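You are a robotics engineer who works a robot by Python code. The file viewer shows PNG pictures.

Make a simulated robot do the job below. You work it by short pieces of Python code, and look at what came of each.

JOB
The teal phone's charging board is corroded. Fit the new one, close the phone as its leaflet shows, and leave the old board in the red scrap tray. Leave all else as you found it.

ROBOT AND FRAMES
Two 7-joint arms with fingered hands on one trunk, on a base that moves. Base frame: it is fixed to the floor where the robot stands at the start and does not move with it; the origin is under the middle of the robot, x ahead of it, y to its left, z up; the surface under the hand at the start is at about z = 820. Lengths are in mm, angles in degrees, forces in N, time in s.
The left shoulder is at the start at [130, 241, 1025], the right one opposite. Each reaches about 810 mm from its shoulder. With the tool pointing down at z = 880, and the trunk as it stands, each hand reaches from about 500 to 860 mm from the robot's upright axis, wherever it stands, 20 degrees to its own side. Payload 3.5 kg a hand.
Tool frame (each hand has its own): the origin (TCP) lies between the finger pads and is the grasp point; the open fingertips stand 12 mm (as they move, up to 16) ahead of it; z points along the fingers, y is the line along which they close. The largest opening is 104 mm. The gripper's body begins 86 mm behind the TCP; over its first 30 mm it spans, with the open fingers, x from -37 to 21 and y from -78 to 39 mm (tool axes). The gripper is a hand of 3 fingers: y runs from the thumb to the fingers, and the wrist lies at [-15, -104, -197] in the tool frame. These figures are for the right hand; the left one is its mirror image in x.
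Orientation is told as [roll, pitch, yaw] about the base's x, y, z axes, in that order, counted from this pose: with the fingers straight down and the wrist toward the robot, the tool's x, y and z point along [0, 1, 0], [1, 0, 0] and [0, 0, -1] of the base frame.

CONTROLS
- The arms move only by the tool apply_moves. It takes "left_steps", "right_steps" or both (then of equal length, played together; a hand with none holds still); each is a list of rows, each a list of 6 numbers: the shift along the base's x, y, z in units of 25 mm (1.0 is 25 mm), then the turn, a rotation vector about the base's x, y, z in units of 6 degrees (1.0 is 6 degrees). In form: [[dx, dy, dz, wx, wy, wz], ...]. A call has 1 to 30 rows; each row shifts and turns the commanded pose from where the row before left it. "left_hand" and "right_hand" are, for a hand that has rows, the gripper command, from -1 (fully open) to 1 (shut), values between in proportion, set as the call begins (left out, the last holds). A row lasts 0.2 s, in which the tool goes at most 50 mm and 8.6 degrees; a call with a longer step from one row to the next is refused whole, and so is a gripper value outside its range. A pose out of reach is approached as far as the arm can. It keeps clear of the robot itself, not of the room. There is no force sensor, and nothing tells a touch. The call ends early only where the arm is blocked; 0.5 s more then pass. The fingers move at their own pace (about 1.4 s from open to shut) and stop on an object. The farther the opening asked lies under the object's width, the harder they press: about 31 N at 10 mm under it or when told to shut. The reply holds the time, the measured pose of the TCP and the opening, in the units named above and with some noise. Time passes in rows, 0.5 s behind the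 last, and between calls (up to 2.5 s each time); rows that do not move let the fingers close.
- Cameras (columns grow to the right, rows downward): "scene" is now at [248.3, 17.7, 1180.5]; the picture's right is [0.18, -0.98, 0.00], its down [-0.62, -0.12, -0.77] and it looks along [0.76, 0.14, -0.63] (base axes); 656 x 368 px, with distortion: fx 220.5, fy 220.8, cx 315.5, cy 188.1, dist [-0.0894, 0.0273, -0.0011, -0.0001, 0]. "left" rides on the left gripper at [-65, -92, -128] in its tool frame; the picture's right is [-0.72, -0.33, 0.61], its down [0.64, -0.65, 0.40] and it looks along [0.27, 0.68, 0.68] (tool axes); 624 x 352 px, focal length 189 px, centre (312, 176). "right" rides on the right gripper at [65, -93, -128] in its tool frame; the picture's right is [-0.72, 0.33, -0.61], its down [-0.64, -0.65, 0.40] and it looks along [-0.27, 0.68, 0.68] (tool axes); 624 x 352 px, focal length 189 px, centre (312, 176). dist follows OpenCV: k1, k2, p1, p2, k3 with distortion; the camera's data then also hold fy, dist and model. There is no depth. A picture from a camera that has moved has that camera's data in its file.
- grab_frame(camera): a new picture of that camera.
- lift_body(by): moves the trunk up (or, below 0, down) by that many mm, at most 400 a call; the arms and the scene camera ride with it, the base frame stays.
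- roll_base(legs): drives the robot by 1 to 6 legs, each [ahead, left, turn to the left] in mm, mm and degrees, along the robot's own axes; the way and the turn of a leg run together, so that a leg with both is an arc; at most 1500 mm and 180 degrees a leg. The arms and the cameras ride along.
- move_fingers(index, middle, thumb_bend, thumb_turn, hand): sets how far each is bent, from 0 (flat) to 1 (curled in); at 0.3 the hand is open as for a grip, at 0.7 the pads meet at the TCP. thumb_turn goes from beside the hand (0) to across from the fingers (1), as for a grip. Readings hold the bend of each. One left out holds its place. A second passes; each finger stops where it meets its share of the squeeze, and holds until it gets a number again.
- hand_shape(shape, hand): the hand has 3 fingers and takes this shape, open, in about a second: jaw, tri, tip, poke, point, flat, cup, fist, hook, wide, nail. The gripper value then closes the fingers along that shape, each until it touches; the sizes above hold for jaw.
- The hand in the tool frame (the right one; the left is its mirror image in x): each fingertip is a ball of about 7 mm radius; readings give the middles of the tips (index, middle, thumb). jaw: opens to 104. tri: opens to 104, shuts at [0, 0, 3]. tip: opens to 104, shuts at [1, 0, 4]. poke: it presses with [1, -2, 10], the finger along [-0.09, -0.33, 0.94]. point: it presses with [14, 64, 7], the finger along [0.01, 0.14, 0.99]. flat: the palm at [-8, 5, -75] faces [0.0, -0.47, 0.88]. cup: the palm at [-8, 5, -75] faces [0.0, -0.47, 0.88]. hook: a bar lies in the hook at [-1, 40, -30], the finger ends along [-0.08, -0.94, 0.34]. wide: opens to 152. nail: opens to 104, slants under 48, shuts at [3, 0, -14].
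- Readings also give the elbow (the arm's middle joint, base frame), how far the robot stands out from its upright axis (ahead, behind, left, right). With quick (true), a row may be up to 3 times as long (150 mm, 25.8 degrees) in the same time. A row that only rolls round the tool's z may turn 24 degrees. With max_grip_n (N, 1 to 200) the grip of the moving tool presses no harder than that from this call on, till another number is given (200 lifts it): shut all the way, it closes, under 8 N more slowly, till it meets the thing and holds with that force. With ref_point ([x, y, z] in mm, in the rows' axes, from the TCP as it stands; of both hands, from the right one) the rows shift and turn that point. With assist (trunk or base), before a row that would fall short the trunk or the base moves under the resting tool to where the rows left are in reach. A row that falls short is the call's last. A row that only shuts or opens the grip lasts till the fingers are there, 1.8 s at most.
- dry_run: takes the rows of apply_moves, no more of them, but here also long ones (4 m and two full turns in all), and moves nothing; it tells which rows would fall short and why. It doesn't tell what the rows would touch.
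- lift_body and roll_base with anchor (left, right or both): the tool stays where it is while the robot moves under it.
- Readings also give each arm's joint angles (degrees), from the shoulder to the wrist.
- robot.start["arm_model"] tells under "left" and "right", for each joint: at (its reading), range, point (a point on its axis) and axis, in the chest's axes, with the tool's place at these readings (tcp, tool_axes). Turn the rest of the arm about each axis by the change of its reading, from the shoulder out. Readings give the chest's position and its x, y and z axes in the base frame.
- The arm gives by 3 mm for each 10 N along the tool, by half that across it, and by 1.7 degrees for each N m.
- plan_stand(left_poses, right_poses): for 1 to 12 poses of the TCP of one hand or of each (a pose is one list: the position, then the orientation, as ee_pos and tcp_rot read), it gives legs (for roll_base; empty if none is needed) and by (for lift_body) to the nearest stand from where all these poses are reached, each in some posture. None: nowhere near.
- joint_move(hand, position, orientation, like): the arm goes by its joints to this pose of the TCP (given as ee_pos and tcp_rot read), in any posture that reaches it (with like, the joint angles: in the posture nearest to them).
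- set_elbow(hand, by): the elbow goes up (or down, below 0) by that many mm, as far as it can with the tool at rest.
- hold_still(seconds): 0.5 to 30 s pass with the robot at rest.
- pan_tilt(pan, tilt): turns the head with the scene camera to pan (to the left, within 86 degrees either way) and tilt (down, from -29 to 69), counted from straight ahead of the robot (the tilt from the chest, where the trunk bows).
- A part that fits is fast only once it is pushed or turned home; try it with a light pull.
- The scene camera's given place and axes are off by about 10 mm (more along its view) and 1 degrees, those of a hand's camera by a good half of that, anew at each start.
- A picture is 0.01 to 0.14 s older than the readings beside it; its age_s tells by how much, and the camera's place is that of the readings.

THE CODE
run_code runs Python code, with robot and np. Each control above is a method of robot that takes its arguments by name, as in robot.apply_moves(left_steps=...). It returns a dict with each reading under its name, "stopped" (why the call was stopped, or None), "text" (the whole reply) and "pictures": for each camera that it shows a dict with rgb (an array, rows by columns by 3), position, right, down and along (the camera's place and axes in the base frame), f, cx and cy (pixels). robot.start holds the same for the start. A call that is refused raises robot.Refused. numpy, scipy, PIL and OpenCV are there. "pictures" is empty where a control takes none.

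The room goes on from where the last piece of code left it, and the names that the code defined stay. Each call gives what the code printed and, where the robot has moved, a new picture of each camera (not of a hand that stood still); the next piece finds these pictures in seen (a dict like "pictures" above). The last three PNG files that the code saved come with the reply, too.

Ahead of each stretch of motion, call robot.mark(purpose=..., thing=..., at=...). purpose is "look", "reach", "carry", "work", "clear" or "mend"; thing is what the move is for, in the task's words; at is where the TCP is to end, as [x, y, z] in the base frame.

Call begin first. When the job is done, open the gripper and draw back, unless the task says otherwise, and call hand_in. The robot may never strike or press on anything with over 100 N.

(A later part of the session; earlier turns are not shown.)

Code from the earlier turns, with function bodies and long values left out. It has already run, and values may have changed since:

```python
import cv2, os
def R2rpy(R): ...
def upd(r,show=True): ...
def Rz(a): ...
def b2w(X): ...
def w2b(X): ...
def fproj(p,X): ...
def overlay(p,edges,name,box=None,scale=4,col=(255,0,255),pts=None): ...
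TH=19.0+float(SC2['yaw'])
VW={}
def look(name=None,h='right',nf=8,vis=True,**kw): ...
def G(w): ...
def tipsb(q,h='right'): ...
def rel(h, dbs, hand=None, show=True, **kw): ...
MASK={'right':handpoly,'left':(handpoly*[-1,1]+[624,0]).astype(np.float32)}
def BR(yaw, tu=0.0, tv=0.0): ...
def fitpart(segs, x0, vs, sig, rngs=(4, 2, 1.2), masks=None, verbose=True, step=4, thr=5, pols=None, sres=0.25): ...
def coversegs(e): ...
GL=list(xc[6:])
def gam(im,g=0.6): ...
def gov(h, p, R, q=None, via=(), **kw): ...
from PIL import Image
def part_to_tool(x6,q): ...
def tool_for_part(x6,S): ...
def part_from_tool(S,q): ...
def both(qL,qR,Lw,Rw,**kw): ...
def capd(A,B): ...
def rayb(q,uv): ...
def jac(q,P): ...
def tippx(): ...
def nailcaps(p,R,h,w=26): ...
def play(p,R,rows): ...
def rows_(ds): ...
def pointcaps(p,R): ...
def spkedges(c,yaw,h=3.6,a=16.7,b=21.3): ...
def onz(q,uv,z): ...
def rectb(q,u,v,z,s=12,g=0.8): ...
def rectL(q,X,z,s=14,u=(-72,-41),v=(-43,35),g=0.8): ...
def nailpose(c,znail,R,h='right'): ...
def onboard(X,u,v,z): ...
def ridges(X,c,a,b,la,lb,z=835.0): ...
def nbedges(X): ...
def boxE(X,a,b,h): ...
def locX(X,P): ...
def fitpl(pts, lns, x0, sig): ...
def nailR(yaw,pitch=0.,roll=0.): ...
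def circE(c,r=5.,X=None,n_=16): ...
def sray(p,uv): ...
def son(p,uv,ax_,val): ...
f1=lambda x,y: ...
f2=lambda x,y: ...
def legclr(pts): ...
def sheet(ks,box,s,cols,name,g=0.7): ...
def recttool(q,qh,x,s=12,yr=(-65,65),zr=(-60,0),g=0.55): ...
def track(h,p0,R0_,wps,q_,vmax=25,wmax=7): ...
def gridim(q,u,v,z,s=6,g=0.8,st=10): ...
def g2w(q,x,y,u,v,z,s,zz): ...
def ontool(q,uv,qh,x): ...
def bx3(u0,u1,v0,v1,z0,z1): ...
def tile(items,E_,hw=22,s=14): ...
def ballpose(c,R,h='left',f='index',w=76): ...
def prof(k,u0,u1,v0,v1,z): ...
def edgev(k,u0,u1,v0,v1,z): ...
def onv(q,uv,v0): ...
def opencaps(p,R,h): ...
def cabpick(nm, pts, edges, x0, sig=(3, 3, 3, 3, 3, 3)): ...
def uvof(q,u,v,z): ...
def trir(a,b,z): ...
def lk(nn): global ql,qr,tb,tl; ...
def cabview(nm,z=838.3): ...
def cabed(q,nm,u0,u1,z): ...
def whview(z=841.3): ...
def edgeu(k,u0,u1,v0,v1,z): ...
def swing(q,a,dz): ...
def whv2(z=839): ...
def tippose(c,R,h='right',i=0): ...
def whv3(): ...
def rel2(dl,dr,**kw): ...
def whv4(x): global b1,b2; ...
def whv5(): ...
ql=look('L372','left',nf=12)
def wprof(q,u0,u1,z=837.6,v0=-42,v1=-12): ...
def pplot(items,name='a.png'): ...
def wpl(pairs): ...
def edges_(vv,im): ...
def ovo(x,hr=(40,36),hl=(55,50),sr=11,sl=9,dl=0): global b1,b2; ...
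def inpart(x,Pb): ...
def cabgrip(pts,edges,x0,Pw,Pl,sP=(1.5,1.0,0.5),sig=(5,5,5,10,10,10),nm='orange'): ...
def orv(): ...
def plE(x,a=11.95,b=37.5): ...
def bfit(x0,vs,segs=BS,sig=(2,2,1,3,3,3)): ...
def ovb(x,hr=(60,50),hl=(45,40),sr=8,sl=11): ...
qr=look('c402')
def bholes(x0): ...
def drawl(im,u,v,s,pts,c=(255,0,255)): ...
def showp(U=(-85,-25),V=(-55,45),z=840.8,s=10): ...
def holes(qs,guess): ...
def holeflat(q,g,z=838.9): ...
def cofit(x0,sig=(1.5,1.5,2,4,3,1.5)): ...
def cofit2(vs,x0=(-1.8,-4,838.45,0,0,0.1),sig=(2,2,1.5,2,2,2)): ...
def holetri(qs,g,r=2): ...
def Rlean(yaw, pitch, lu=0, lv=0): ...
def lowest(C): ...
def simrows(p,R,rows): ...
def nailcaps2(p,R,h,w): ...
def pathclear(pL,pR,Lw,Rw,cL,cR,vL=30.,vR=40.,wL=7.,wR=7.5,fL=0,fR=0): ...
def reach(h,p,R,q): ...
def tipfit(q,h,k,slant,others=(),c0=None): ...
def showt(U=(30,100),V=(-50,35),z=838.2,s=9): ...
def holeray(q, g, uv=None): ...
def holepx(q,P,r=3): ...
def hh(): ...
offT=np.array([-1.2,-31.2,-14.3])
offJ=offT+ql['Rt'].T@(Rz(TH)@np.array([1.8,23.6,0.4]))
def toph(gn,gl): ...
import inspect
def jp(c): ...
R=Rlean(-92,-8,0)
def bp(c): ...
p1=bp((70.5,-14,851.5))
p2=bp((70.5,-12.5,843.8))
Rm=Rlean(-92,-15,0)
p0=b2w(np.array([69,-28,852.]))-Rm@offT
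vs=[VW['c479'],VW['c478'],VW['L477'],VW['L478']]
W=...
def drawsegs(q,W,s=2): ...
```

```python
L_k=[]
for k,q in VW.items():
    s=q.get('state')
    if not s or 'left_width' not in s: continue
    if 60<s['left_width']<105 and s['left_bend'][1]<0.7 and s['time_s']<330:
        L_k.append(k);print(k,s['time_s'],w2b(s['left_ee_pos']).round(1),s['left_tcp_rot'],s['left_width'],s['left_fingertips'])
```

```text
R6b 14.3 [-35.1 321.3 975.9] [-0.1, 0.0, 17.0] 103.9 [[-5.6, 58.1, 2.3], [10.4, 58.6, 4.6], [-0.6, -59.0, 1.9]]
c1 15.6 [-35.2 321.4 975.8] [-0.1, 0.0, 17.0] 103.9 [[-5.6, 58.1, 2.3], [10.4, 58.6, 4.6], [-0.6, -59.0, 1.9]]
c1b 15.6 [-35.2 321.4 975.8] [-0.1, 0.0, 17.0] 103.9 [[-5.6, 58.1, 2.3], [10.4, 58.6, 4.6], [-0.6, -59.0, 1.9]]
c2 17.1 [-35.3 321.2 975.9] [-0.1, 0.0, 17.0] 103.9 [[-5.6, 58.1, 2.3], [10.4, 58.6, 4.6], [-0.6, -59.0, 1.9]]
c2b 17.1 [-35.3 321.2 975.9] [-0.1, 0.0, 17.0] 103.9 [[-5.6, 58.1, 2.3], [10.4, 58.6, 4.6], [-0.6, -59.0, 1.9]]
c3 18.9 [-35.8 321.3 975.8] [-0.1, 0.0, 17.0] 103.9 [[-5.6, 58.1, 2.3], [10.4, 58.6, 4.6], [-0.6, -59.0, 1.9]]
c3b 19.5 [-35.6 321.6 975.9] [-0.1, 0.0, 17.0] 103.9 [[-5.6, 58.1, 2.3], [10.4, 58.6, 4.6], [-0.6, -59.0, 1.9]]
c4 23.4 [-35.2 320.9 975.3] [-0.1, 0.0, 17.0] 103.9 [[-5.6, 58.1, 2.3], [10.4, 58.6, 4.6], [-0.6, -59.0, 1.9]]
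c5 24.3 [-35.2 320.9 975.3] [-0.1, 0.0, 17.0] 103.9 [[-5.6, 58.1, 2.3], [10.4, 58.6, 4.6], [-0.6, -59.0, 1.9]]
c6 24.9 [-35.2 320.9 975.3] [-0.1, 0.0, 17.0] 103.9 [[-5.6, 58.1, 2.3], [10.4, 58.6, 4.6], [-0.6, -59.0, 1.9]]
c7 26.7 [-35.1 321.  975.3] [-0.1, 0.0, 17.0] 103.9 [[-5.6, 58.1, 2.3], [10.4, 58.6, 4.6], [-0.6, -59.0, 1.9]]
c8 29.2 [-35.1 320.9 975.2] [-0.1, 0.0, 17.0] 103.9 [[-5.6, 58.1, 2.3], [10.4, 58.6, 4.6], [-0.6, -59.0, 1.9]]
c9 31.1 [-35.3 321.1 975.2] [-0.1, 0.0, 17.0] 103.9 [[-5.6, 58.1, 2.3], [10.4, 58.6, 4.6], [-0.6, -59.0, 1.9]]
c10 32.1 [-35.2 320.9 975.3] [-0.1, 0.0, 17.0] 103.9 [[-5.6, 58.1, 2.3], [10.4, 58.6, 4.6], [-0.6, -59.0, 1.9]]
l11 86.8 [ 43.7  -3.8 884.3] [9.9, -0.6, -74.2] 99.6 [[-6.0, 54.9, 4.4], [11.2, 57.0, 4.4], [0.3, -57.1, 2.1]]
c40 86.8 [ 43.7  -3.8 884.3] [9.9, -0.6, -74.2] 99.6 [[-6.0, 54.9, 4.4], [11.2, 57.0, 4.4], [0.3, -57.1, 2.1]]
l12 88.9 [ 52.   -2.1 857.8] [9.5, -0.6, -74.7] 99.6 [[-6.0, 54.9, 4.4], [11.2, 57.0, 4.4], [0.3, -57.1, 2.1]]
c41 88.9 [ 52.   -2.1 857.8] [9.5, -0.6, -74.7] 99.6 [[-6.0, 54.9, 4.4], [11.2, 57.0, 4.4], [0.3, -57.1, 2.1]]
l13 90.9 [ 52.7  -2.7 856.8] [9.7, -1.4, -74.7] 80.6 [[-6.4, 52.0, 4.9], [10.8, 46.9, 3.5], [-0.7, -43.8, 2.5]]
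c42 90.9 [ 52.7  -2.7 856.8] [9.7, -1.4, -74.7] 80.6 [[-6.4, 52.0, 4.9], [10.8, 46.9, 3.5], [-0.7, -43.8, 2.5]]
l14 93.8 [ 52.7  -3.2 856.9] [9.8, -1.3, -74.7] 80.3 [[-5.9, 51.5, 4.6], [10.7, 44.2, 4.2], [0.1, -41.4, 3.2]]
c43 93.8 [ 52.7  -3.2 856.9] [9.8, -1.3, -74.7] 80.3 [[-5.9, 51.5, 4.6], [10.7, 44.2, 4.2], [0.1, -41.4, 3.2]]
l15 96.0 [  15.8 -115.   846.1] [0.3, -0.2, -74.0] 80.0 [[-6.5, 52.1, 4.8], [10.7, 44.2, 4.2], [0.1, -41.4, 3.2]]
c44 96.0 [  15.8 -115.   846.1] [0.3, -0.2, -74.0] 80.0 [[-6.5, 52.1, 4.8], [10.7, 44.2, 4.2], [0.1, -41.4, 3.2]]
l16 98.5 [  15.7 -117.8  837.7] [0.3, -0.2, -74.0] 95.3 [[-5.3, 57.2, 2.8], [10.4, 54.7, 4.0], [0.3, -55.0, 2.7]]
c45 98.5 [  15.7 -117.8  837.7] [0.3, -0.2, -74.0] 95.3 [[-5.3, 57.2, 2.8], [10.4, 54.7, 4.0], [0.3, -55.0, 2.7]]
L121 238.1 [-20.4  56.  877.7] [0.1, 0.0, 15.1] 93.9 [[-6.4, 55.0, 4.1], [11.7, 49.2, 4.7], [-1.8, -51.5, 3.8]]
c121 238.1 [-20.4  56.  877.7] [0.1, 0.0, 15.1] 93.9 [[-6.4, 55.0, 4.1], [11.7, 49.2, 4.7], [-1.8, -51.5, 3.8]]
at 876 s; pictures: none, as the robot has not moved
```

```python
ims=[cv2.resize(gam(np.clip(VW[k]['rgb'],0,255).astype(np.uint8),0.8),None,fx=1.5,fy=1.5,interpolation=cv2.INTER_CUBIC) for k in ['l14','c43','l15','c44']]
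Image.fromarray(np.vstack([np.hstack(ims[:2]),np.hstack(ims[2:])])).save('a.png')
for k in ['l13','l14','l15','l16','c43','c44']:
    q=VW[k];print(k,w2b(q['tcp']).round(1),R2rpy(Rz(-TH)@q['Rt']).round(1), tipsb(q,'left').round(1).tolist() if k[0]=='l' else '')
```

```text
l13 [ 52.4  -3.3 859.1] [  9.6  -1.3 -94. ] [[43.3, -55.0, 854.3], [60.4, -50.9, 858.5], [55.2, 40.3, 855.5]]
l14 [ 52.4  -3.6 859.1] [  9.6  -1.3 -93.9] [[43.9, -54.8, 854.8], [60.6, -48.5, 857.7], [55.8, 37.5, 855.0]]
l15 [  14.6 -114.2  846.6] [  0.2  -0.2 -93.2] [[5.3, -165.9, 841.9], [22.9, -158.9, 842.6], [17.0, -72.9, 843.2]]
l16 [  14.9 -118.7  838. ] [  0.4  -0.1 -93.2] [[6.4, -175.5, 835.3], [22.3, -173.9, 834.2], [18.3, -63.8, 835.2]]
c43 [105.5 -13.  897.6] [ 5.9 -1.  87.5] 
c44 [  81.  -240.   905.3] [ 0.3 -0.3 84.7]
at 876 s; pictures: a.png
```

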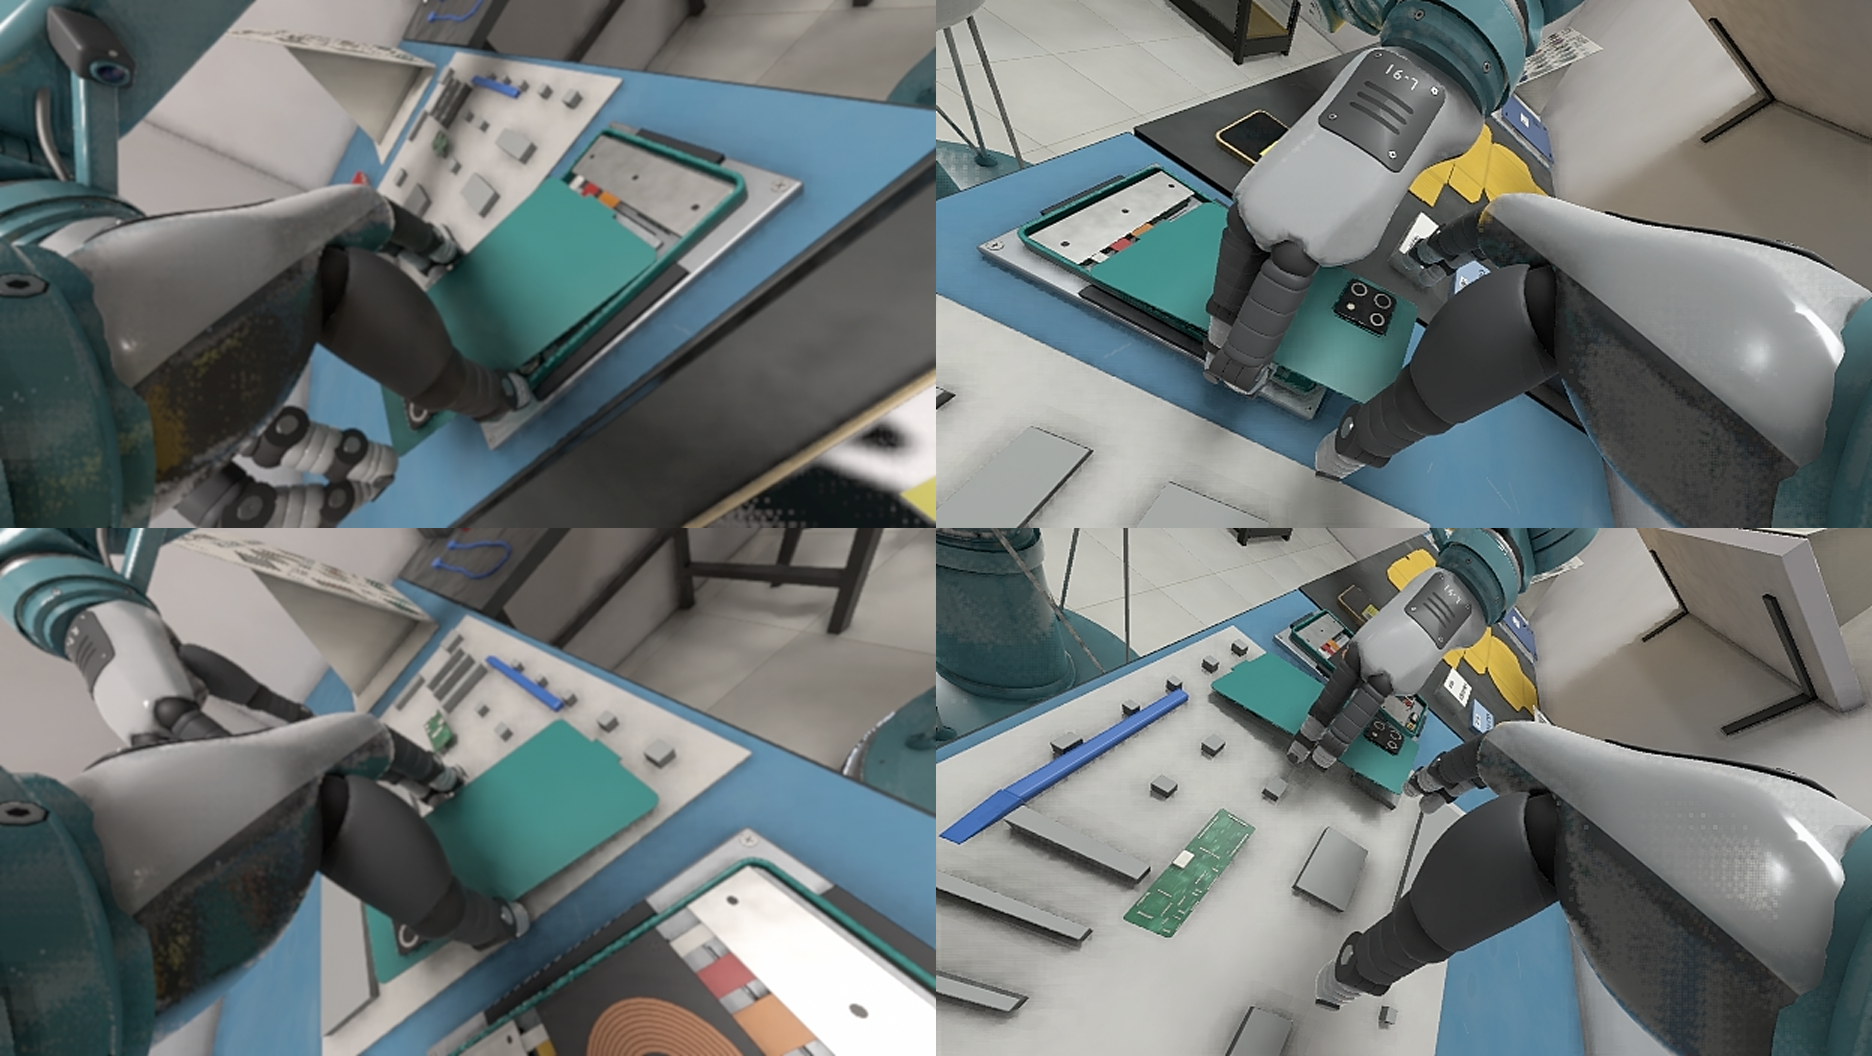

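```python
B=lambda *a:b2w(np.array(a,float))
RLc=BR(-90);RRo=BR(0)
Lw=[(B(70,-47,852),Rlean(-92,-7,0)),(B(55,-75,876),Rlean(-91,-3,0)),(B(16.5,-127.6,868),RLc)]
Rw=[(B(-70,-160,882),RRo),(B(-100,-125,888),RRo)]
cL=lambda p,R:opencaps(p,R,'left');cR=lambda p,R:opencaps(p,R,'right')
print(np.round(pathclear((ql['tcp'],ql['Rt']),(qr['tcp'],qr['Rt']),Lw,Rw,cL,cR,vL=22.,vR=22.),0))
both(ql,qr,Lw,Rw,vL=22.,vR=22.,dry=True)
for p in [(16,-127.6,839),(16,-60,862),(14.5,-4.7,846.6)]:
    print(p,capd(cL(B(*p),RLc),cR(*Rw[-1]))[0])
```

```text
[43. 44. 40. 39. 43. 42. 34. 30.]
DRY: 7 every row is in reach
left fingertips at the last pose, as now bent (base frame): [[718.0, 27.0, 877.0], [716.0, 64.0, 910.0], [697.0, 85.0, 878.0]]
right fingertips at the last pose, as now bent (base frame): [[639.0, 34.0, 882.0], [597.0, 10.0, 934.0], [553.0, 5.0, 883.0]]
(16, -127.6, 839) 15.8
(16, -60, 862) 20.8
(14.5, -4.7, 846.6) 50.9
at 876 s; pictures: scene
```

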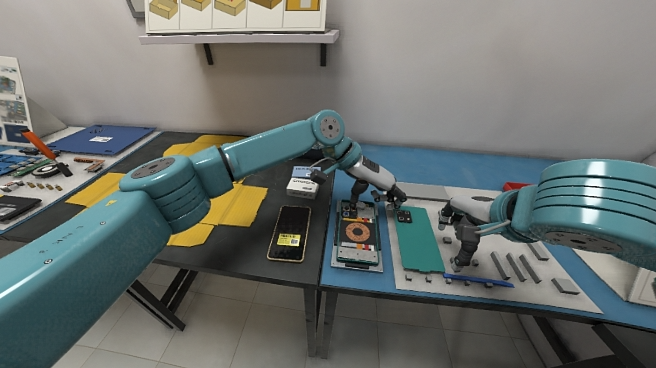

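```python
Rw=[(B(-72,-162,883),RRo),(B(-108,-128,889),RRo)]
r=both(ql,qr,Lw,Rw,vL=22.,vR=22.,mark=('reach','back cover','left'))
if r is not None:
    print(r['stopped'])
    r=upd(robot.hand_shape(shape='jaw',hand='left'),False)
    lk(480)
    Image.fromarray(np.vstack([drawsegs(qr,W),drawsegs(ql,W)])).save('a.png')
```

```text
DRY: 7 right hand would fall short: row 6 (row 6: joint 4 at its end (1 is at the shoulder); short by 9.0 mm and 0.0 degrees; the last pose is in reach with the trunk moved by 50.0 mm; with assist the robot looks for a place from which the rows are in reach)
left fingertips at the last pose, as now bent (base frame): [[718.0, 27.0, 877.0], [716.0, 64.0, 910.0], [697.0, 85.0, 878.0]]
right fingertips at the last pose, as now bent (base frame): [[633.0, 29.0, 883.0], [590.0, 5.0, 935.0], [547.0, -1.0, 884.0]]
at 876 s; pictures: scene
```

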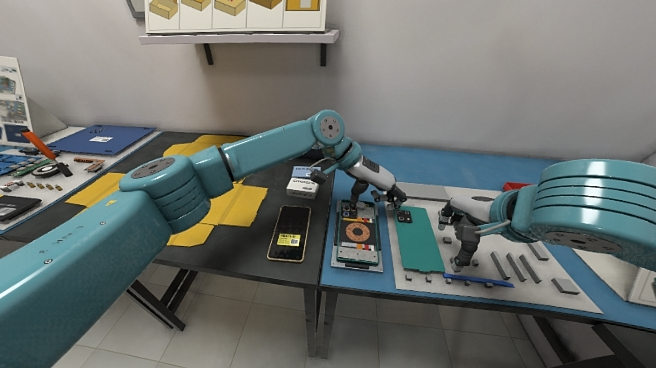

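```python
Rw=[(B(-70,-160,882),RRo),(B(-100,-125,887),RRo)]
r=both(ql,qr,Lw,Rw,vL=22.,vR=22.,mark=('reach','back cover','left'))
if r is not None:
    print(r['stopped'])
    r=upd(robot.hand_shape(shape='jaw',hand='left'),False)
    lk(480)
    Image.fromarray(np.vstack([drawsegs(qr,W),drawsegs(ql,W)])).save('a.png')
```

```text
t 877.5 stopped None
  left [708.6, 57.0, 860.9] [-0.1, 0.0, -70.9] w 47.4 nail q [108.3, -3.9, -83.1, 58.6, 103.8, -63.0, -28.9]
  right [597.3, 16.9, 885.9] [0.0, 0.2, 19.1] w 77.9 nail q [108.0, 47.4, -74.9, 143.2, 64.9, -99.9, 88.2]
None
   lines 193 patches ['lab', 'scrNL', 'scrNR', 'tph_fr', 'tph_nr', 'blue', 'dark', 'pcb'] ph [0.49 0.06 0.04] sd [0.13 0.14 0.12]
look c480 tcp(b) [ -99.47 -126.95  885.82] rpy [-0.    0.26 -0.09] | cam [ -99.48 -126.47  885.65] | read [-100.3  -127.35  885.8 ] d [ 0.16 -0.73  0.23  0.04  0.02  0.11]
   lines 208 patches ['scrNR'] ph [0.1 0.1 0. ] sd [0.17 0.11 0.15]
look L480 tcp(b) [  18.48 -127.73  864.06] rpy [ -0.05   0.09 -90.13] | cam [  18.64 -126.88  862.52] | read [  18.16 -126.35  860.7 ] d [-0.01 -1.09  1.56  0.03 -0.01  0.11]
R [[-54.5, -127.1, 881.6], [-101.6, -136.0, 933.8], [-145.3, -127.8, 882.9]] L [[11.7, -181.3, 860.4], [29.6, -182.7, 859.0], [18.4, -69.3, 862.3]]
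at 878 s; pictures: scene, right, left, a.png
```

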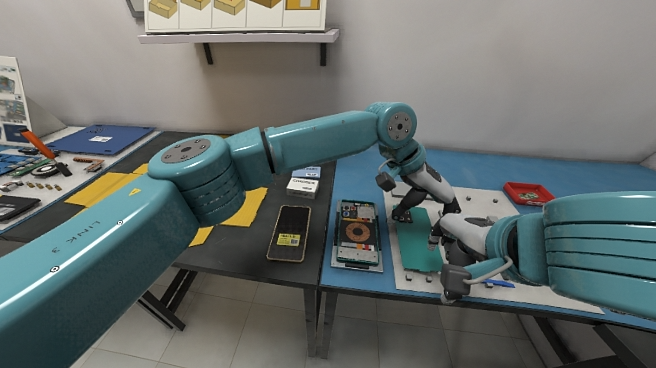

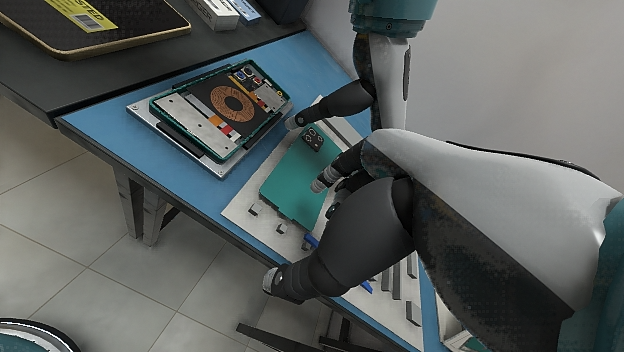

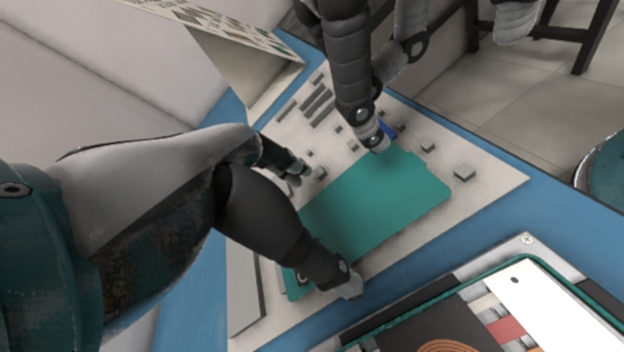

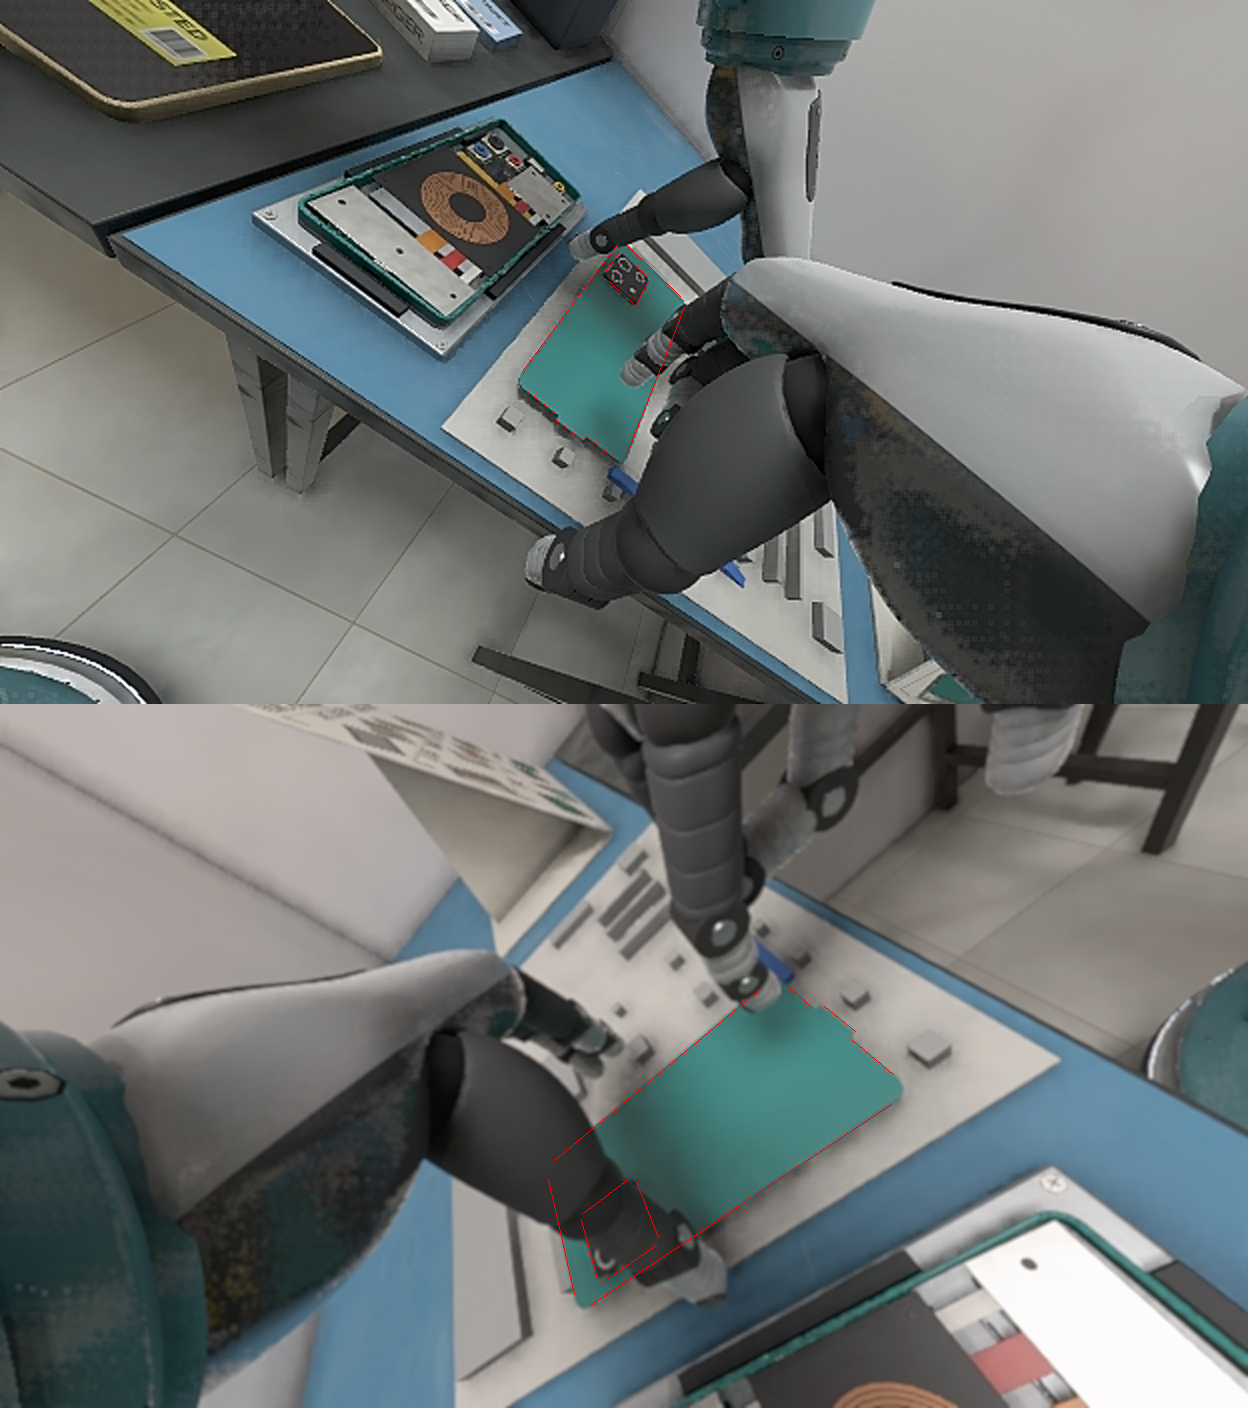

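```python
xc,W=fitpart(coversegs,[12.2,-127.5,835.0,0,0,0.1],[qr,ql,VW['c479']],[2,2,0.2,0.2,0.2,1],rngs=(2,1.2),masks=[MASK['right'],None,MASK['right']])
p=B(xc[0]+4,xc[1]-0.3,839.3)
r=gov('left',p,BR(-90),ql,via=[(B(xc[0]+4,xc[1]-0.3,848),BR(-90))],vmax=6.,hand=G(92),max_grip_n=12,mark=('reach','back cover'))
lk(481)
Image.fromarray(np.vstack([drawsegs(qr,W),drawsegs(ql,W)])).save('a.png')
```

```text
fit [  12.2  -127.71  835.23   -0.18   -0.68    0.4 ] sd [0.05 0.08 0.08 0.14 0.06 0.07]
    {0: (-0.15, 3), 1: (-0.16, 4), 2: (-0.09, 7), 3: (0.04, 7), 4: (-0.71, 19), 5: (0.16, 3), 6: (-0.59, 4), 7: (-0.69, 3), 8: (-0.15, 2), 9: (0.74, 2)}
    {0: (0.01, 3), 1: (-0.03, 6), 2: (0.14, 8), 3: (0.23, 27), 4: (-0.1, 37), 5: (0.36, 4), 6: (-0.44, 2), 7: (0.05, 5), 9: (-0.53, 2)}
    {0: (-0.25, 5), 1: (-0.14, 6), 2: (0.08, 11), 3: (0.36, 23), 4: (-0.64, 32), 5: (0.31, 5), 6: (0.01, 6), 7: (0.22, 5), 8: (0.05, 4), 9: (0.55, 4)}
t 879.9 [  14.31 -125.54  839.1 ] [-0.2, 0.0, -70.4] w 95.3 [[-6.2, 53.1, 5.6], [11.1, 52.6, 4.4], [-0.4, -53.4, 2.6]] [0.33, 0.35, 0.33, 0.98]
   lines 191 patches ['lab', 'scrNL', 'scrNR', 'tph_fr', 'tph_nr', 'blue', 'dark', 'pcb'] ph [0.39 0.   0.03] sd [0.13 0.14 0.12]
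look c481 tcp(b) [ -99.46 -126.96  885.85] rpy [ 0.    0.25 -0.08] | cam [ -99.44 -126.46  885.67] | read [-100.3  -127.35  885.8 ] d [ 0.14 -0.76  0.24  0.05  0.03  0.11]
   lines 218 patches ['scrNR'] ph [0.1 0.1 0. ] sd [0.14 0.08 0.13]
look L481 tcp(b) [  14.35 -127.32  841.34] rpy [ -0.07   0.14 -89.59] | cam [  14.95 -125.85  840.24] | read [  14.31 -125.54  839.1 ] d [-0.19 -1.63  1.04 -0.04 -0.01  0.08]
R [[-54.5, -127.1, 881.7], [-101.6, -136.1, 933.9], [-145.3, -127.8, 882.9]] L [[8.5, -180.5, 835.6], [25.8, -179.8, 836.8], [13.6, -73.9, 838.9]]
at 880 s; pictures: scene, left, a.png
```

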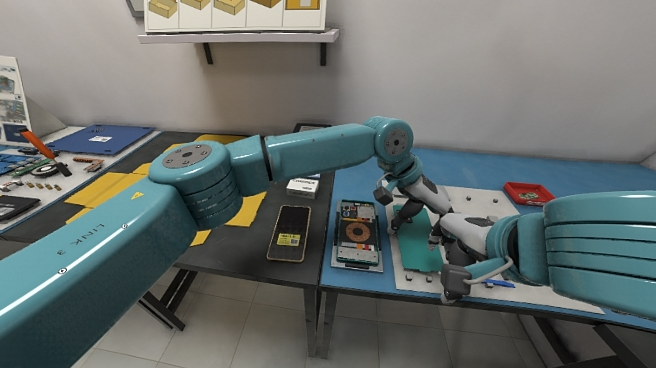

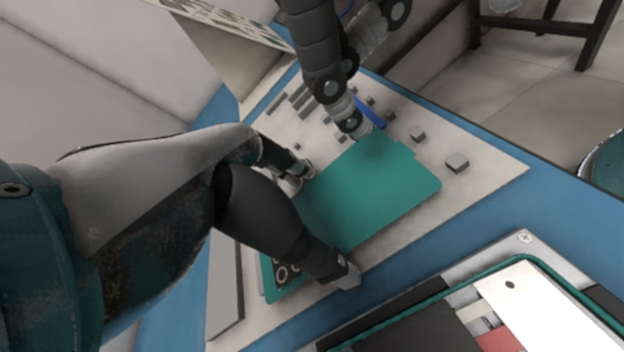

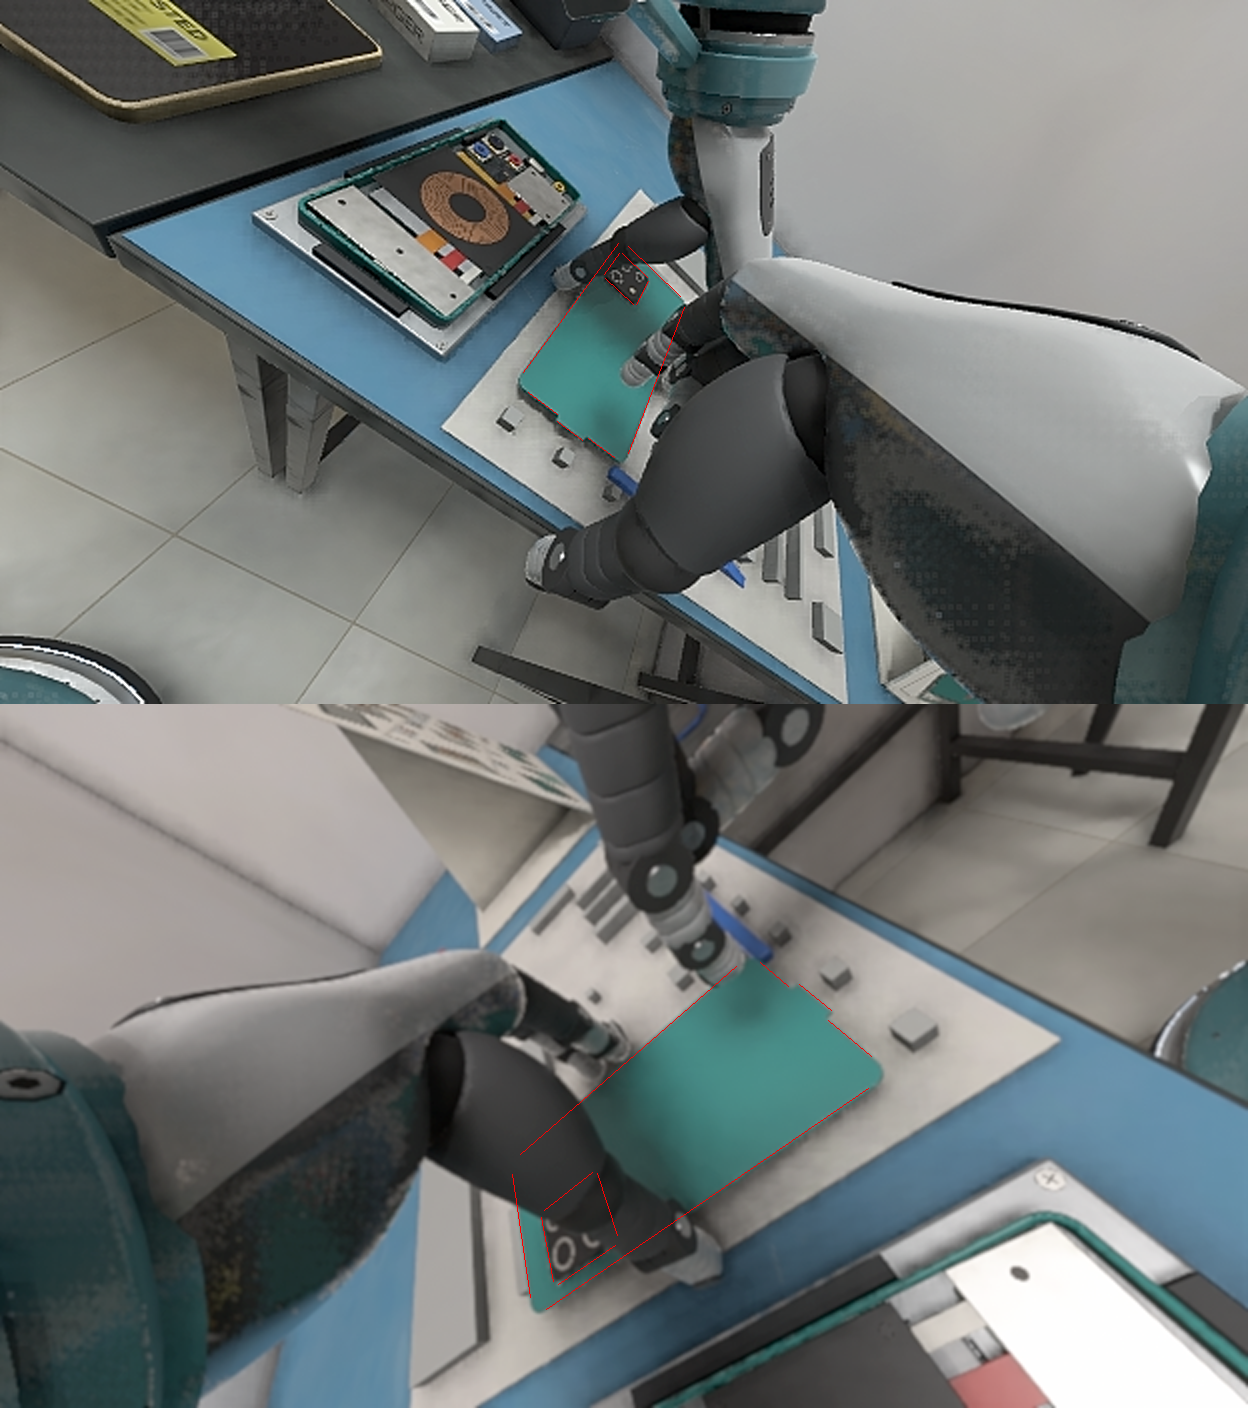

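```python
robot.mark(purpose='reach',thing='back cover',at=[float(x) for x in B(16,-127.6,838.4)])
rel('left',[(0.8,-0.2,-1.6,-0.5,0,0),(0.7,-0.1,-1.3,-0.5,0,0)])
ql=look('L482','left',nf=12);print(tipsb(ql,'left').round(1).tolist())
```

```text
t 880.7 stop None [  16.53 -127.37  835.1 ] [0.1, -0.8, -70.4] w 95.2 [[-6.2, 53.1, 5.6], [11.1, 52.6, 4.4], [-0.8, -54.3, 2.7]]
   lines 217 patches ['scrNR'] ph [0.1 0.1 0. ] sd [0.14 0.08 0.14]
look L482 tcp(b) [  15.45 -127.47  838.03] rpy [  0.02  -0.71 -89.61] | cam [  16.31 -127.72  837.14] | read [  16.53 -127.37  835.1 ] d [-1.1  -0.44  0.95  0.04  0.01  0.2 ]
[[9.6, -180.7, 833.1], [26.9, -180.0, 834.3], [14.3, -73.2, 834.7]]
at 881 s; pictures: scene, left
```

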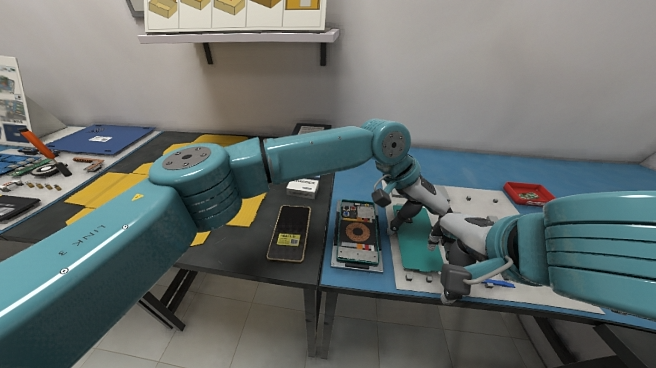

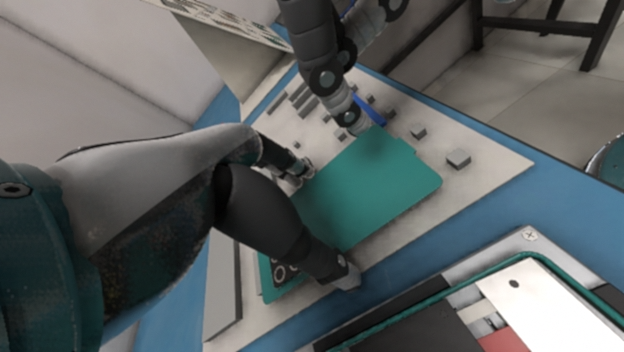

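```python
rel('left',[(0,0,0)],hand=G(66),max_grip_n=10)
lk(483)
xh,W=fitpart(coversegs,xc,[qr,ql],[2,2,1,2,2,2],rngs=(3,2,1.2),masks=[MASK['right'],None])
Image.fromarray(np.vstack([drawsegs(qr,W),drawsegs(ql,W)])).save('a.png')
```

```text
t 882.0 stop None [  16.43 -127.34  835.2 ] [0.0, -0.8, -70.5] w 74.9 [[-6.6, 46.0, 3.3], [10.8, 43.7, 4.2], [0.3, -42.6, 3.6]]
   lines 192 patches ['lab', 'scrNL', 'scrNR', 'tph_fr', 'tph_nr', 'blue', 'dark', 'pcb'] ph [ 0.44 -0.    0.03] sd [0.13 0.14 0.12]
look c483 tcp(b) [ -99.45 -126.93  885.82] rpy [ 0.    0.25 -0.08] | cam [ -99.45 -126.46  885.66] | read [-100.3  -127.35  885.8 ] d [ 0.15 -0.75  0.22  0.05  0.02  0.12]
   lines 221 patches ['scrNR'] ph [0.1 0.1 0. ] sd [0.14 0.08 0.14]
look L483 tcp(b) [  15.43 -127.42  837.96] rpy [  0.    -0.67 -89.63] | cam [  16.21 -127.69  837.16] | read [  16.43 -127.34  835.2 ] d [-1.04 -0.43  0.86  0.05  0.01  0.2 ]
R [[-54.5, -127.1, 881.6], [-101.6, -136.0, 933.8], [-145.3, -127.8, 882.9]] L [[9.1, -173.5, 835.2], [26.5, -171.1, 834.3], [15.5, -84.9, 833.9]]
fit [  12.29 -128.47  838.72   -2.89   -2.88    1.08] sd [0.06 0.09 0.09 0.18 0.08 0.1 ]
    {0: (-0.2, 3), 1: (-0.04, 4), 2: (-0.29, 5), 3: (0.13, 7), 4: (-0.56, 15), 5: (0.21, 3), 6: (-0.64, 4), 7: (-0.03, 3), 8: (-0.29, 2), 9: (-0.02, 1)}
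    {0: (-0.05, 4), 1: (-0.1, 6), 2: (0.04, 10), 3: (0.09, 27), 4: (-0.12, 39), 5: (0.46, 4), 7: (0.19, 6), 9: (0.74, 8)}
at 882 s; pictures: scene, left, a.png
```

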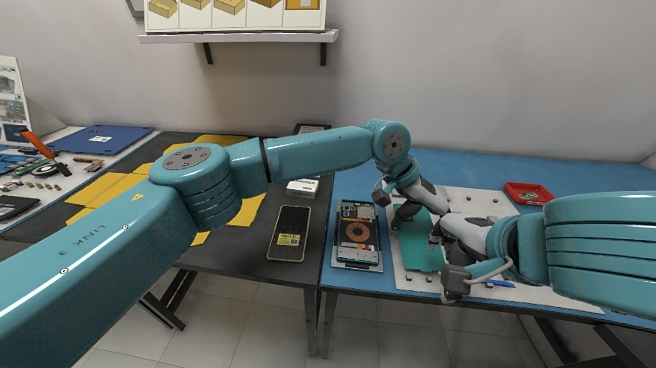

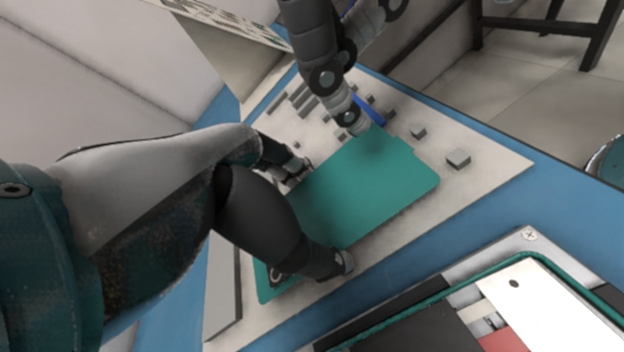

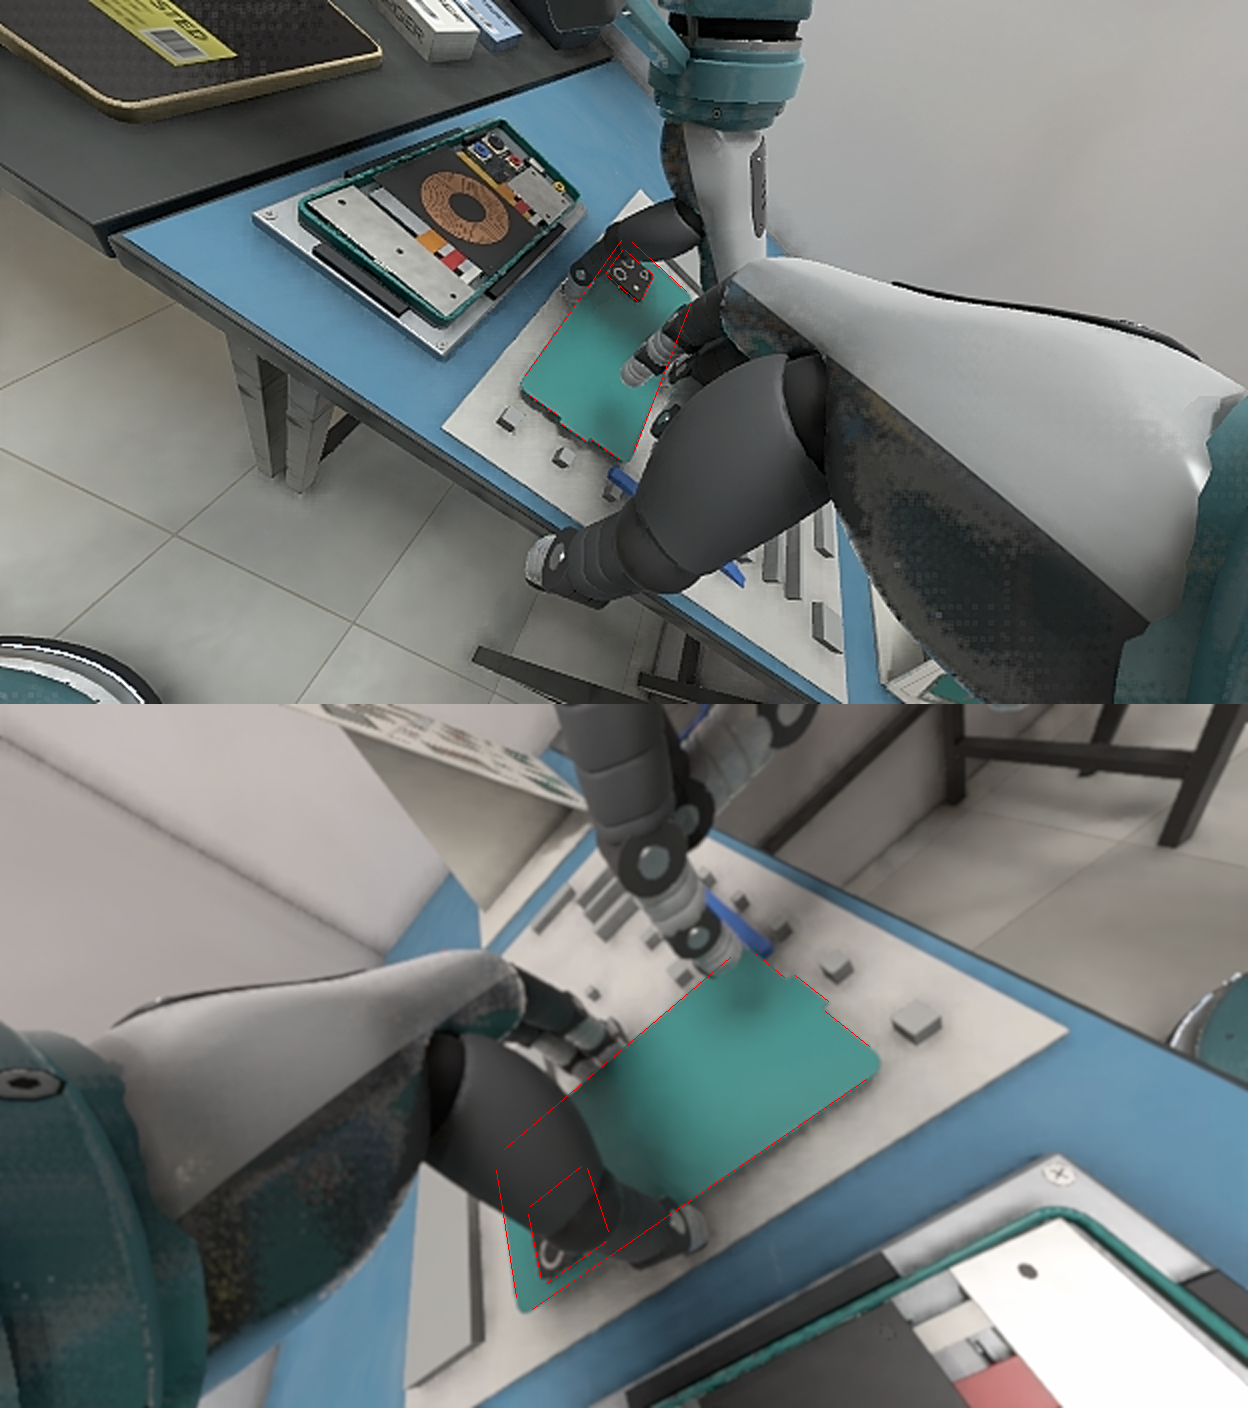

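```python
S_=part_to_tool(xh,ql);print(S_[0])
w1=(ql['tcp']+[0,0,9],ql['Rt'])
w2=tool_for_part([12,-122,858,-1.5,-1.5,0.5],S_)
w3=tool_for_part([11.3,-70,864,0,0,0],S_)
w4=tool_for_part([10.9,-4.6,862,0,0,0],S_)
print(w2b(w4[0]),R2rpy(Rz(-TH)@w4[1]))
r=gov('left',w4[0],w4[1],ql,via=[w1,w2,w3],vmax=14.,wmax=2.,mark=('carry','back cover'))
lk(484)
x0=part_from_tool(S_,ql);print('pred',x0.round(2))
xh,W=fitpart(coversegs,x0,[qr,ql],[2,2,2,3,3,2],rngs=(4,2,1.2),masks=[MASK['right'],None])
Image.fromarray(np.vstack([drawsegs(qr,W),drawsegs(ql,W)])).save('a.png')
```

```text
[-3.15  1.04 -0.75]
[ 14.02  -3.57 861.14] [ -2.91   2.18 -90.68]
t 884.9 [ 14.85  -2.96 856.5 ] [-3.1, 1.8, -71.6] w 73.1 [[-6.6, 46.0, 3.3], [10.8, 41.0, 3.8], [0.3, -42.6, 3.6]] [0.4, 0.44, 0.42, 0.99]
   lines 189 patches ['lab', 'scrNL', 'scrNR', 'tph_fr', 'tph_nr'] ph [0.1 0.1 0. ] sd [0.12 0.14 0.13]
look c484 tcp(b) [ -99.63 -126.86  885.69] rpy [-0.03  0.22 -0.09] | cam [ -99.38 -126.52  885.36] | read [-100.3  -127.35  885.5 ] d [-0.23 -0.67  0.32  0.05 -0.02  0.1 ]
   lines 165 patches ['scrNL', 'scrFL', 'tph_nr'] ph [0.1 0.1 0. ] sd [0.17 0.1  0.16]
look L484 tcp(b) [ 14.57  -3.8  859.47] rpy [ -3.14   1.78 -90.83] | cam [ 16.1   -3.32 857.86] | read [ 14.85  -2.96 856.5 ] d [-1.57 -1.17  1.55 -0.01 -0.04  0.19]
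R [[-54.6, -127.0, 881.5], [-101.8, -135.9, 933.7], [-145.4, -127.7, 882.8]] L [[7.1, -49.6, 855.1], [24.6, -44.8, 853.8], [15.3, 38.9, 857.2]]
pred [ 11.46  -4.81 860.36  -0.39   0.23  -0.14]
fit [ 12.37  -5.31 863.59  -4.29   1.67   2.11] sd [0.15 0.08 0.13 0.21 0.19 0.11]
    {2: (-0.55, 6), 3: (-0.09, 18), 4: (0.08, 20), 6: (0.8, 5), 7: (0.8, 1), 8: (-0.2, 2), 9: (-0.21, 3)}
    {0: (1.15, 1), 1: (-0.0, 6), 2: (-0.55, 1), 3: (-0.02, 6), 4: (0.28, 8), 7: (-0.6, 1), 9: (0.39, 5)}
at 885 s; pictures: scene, left, a.png
```

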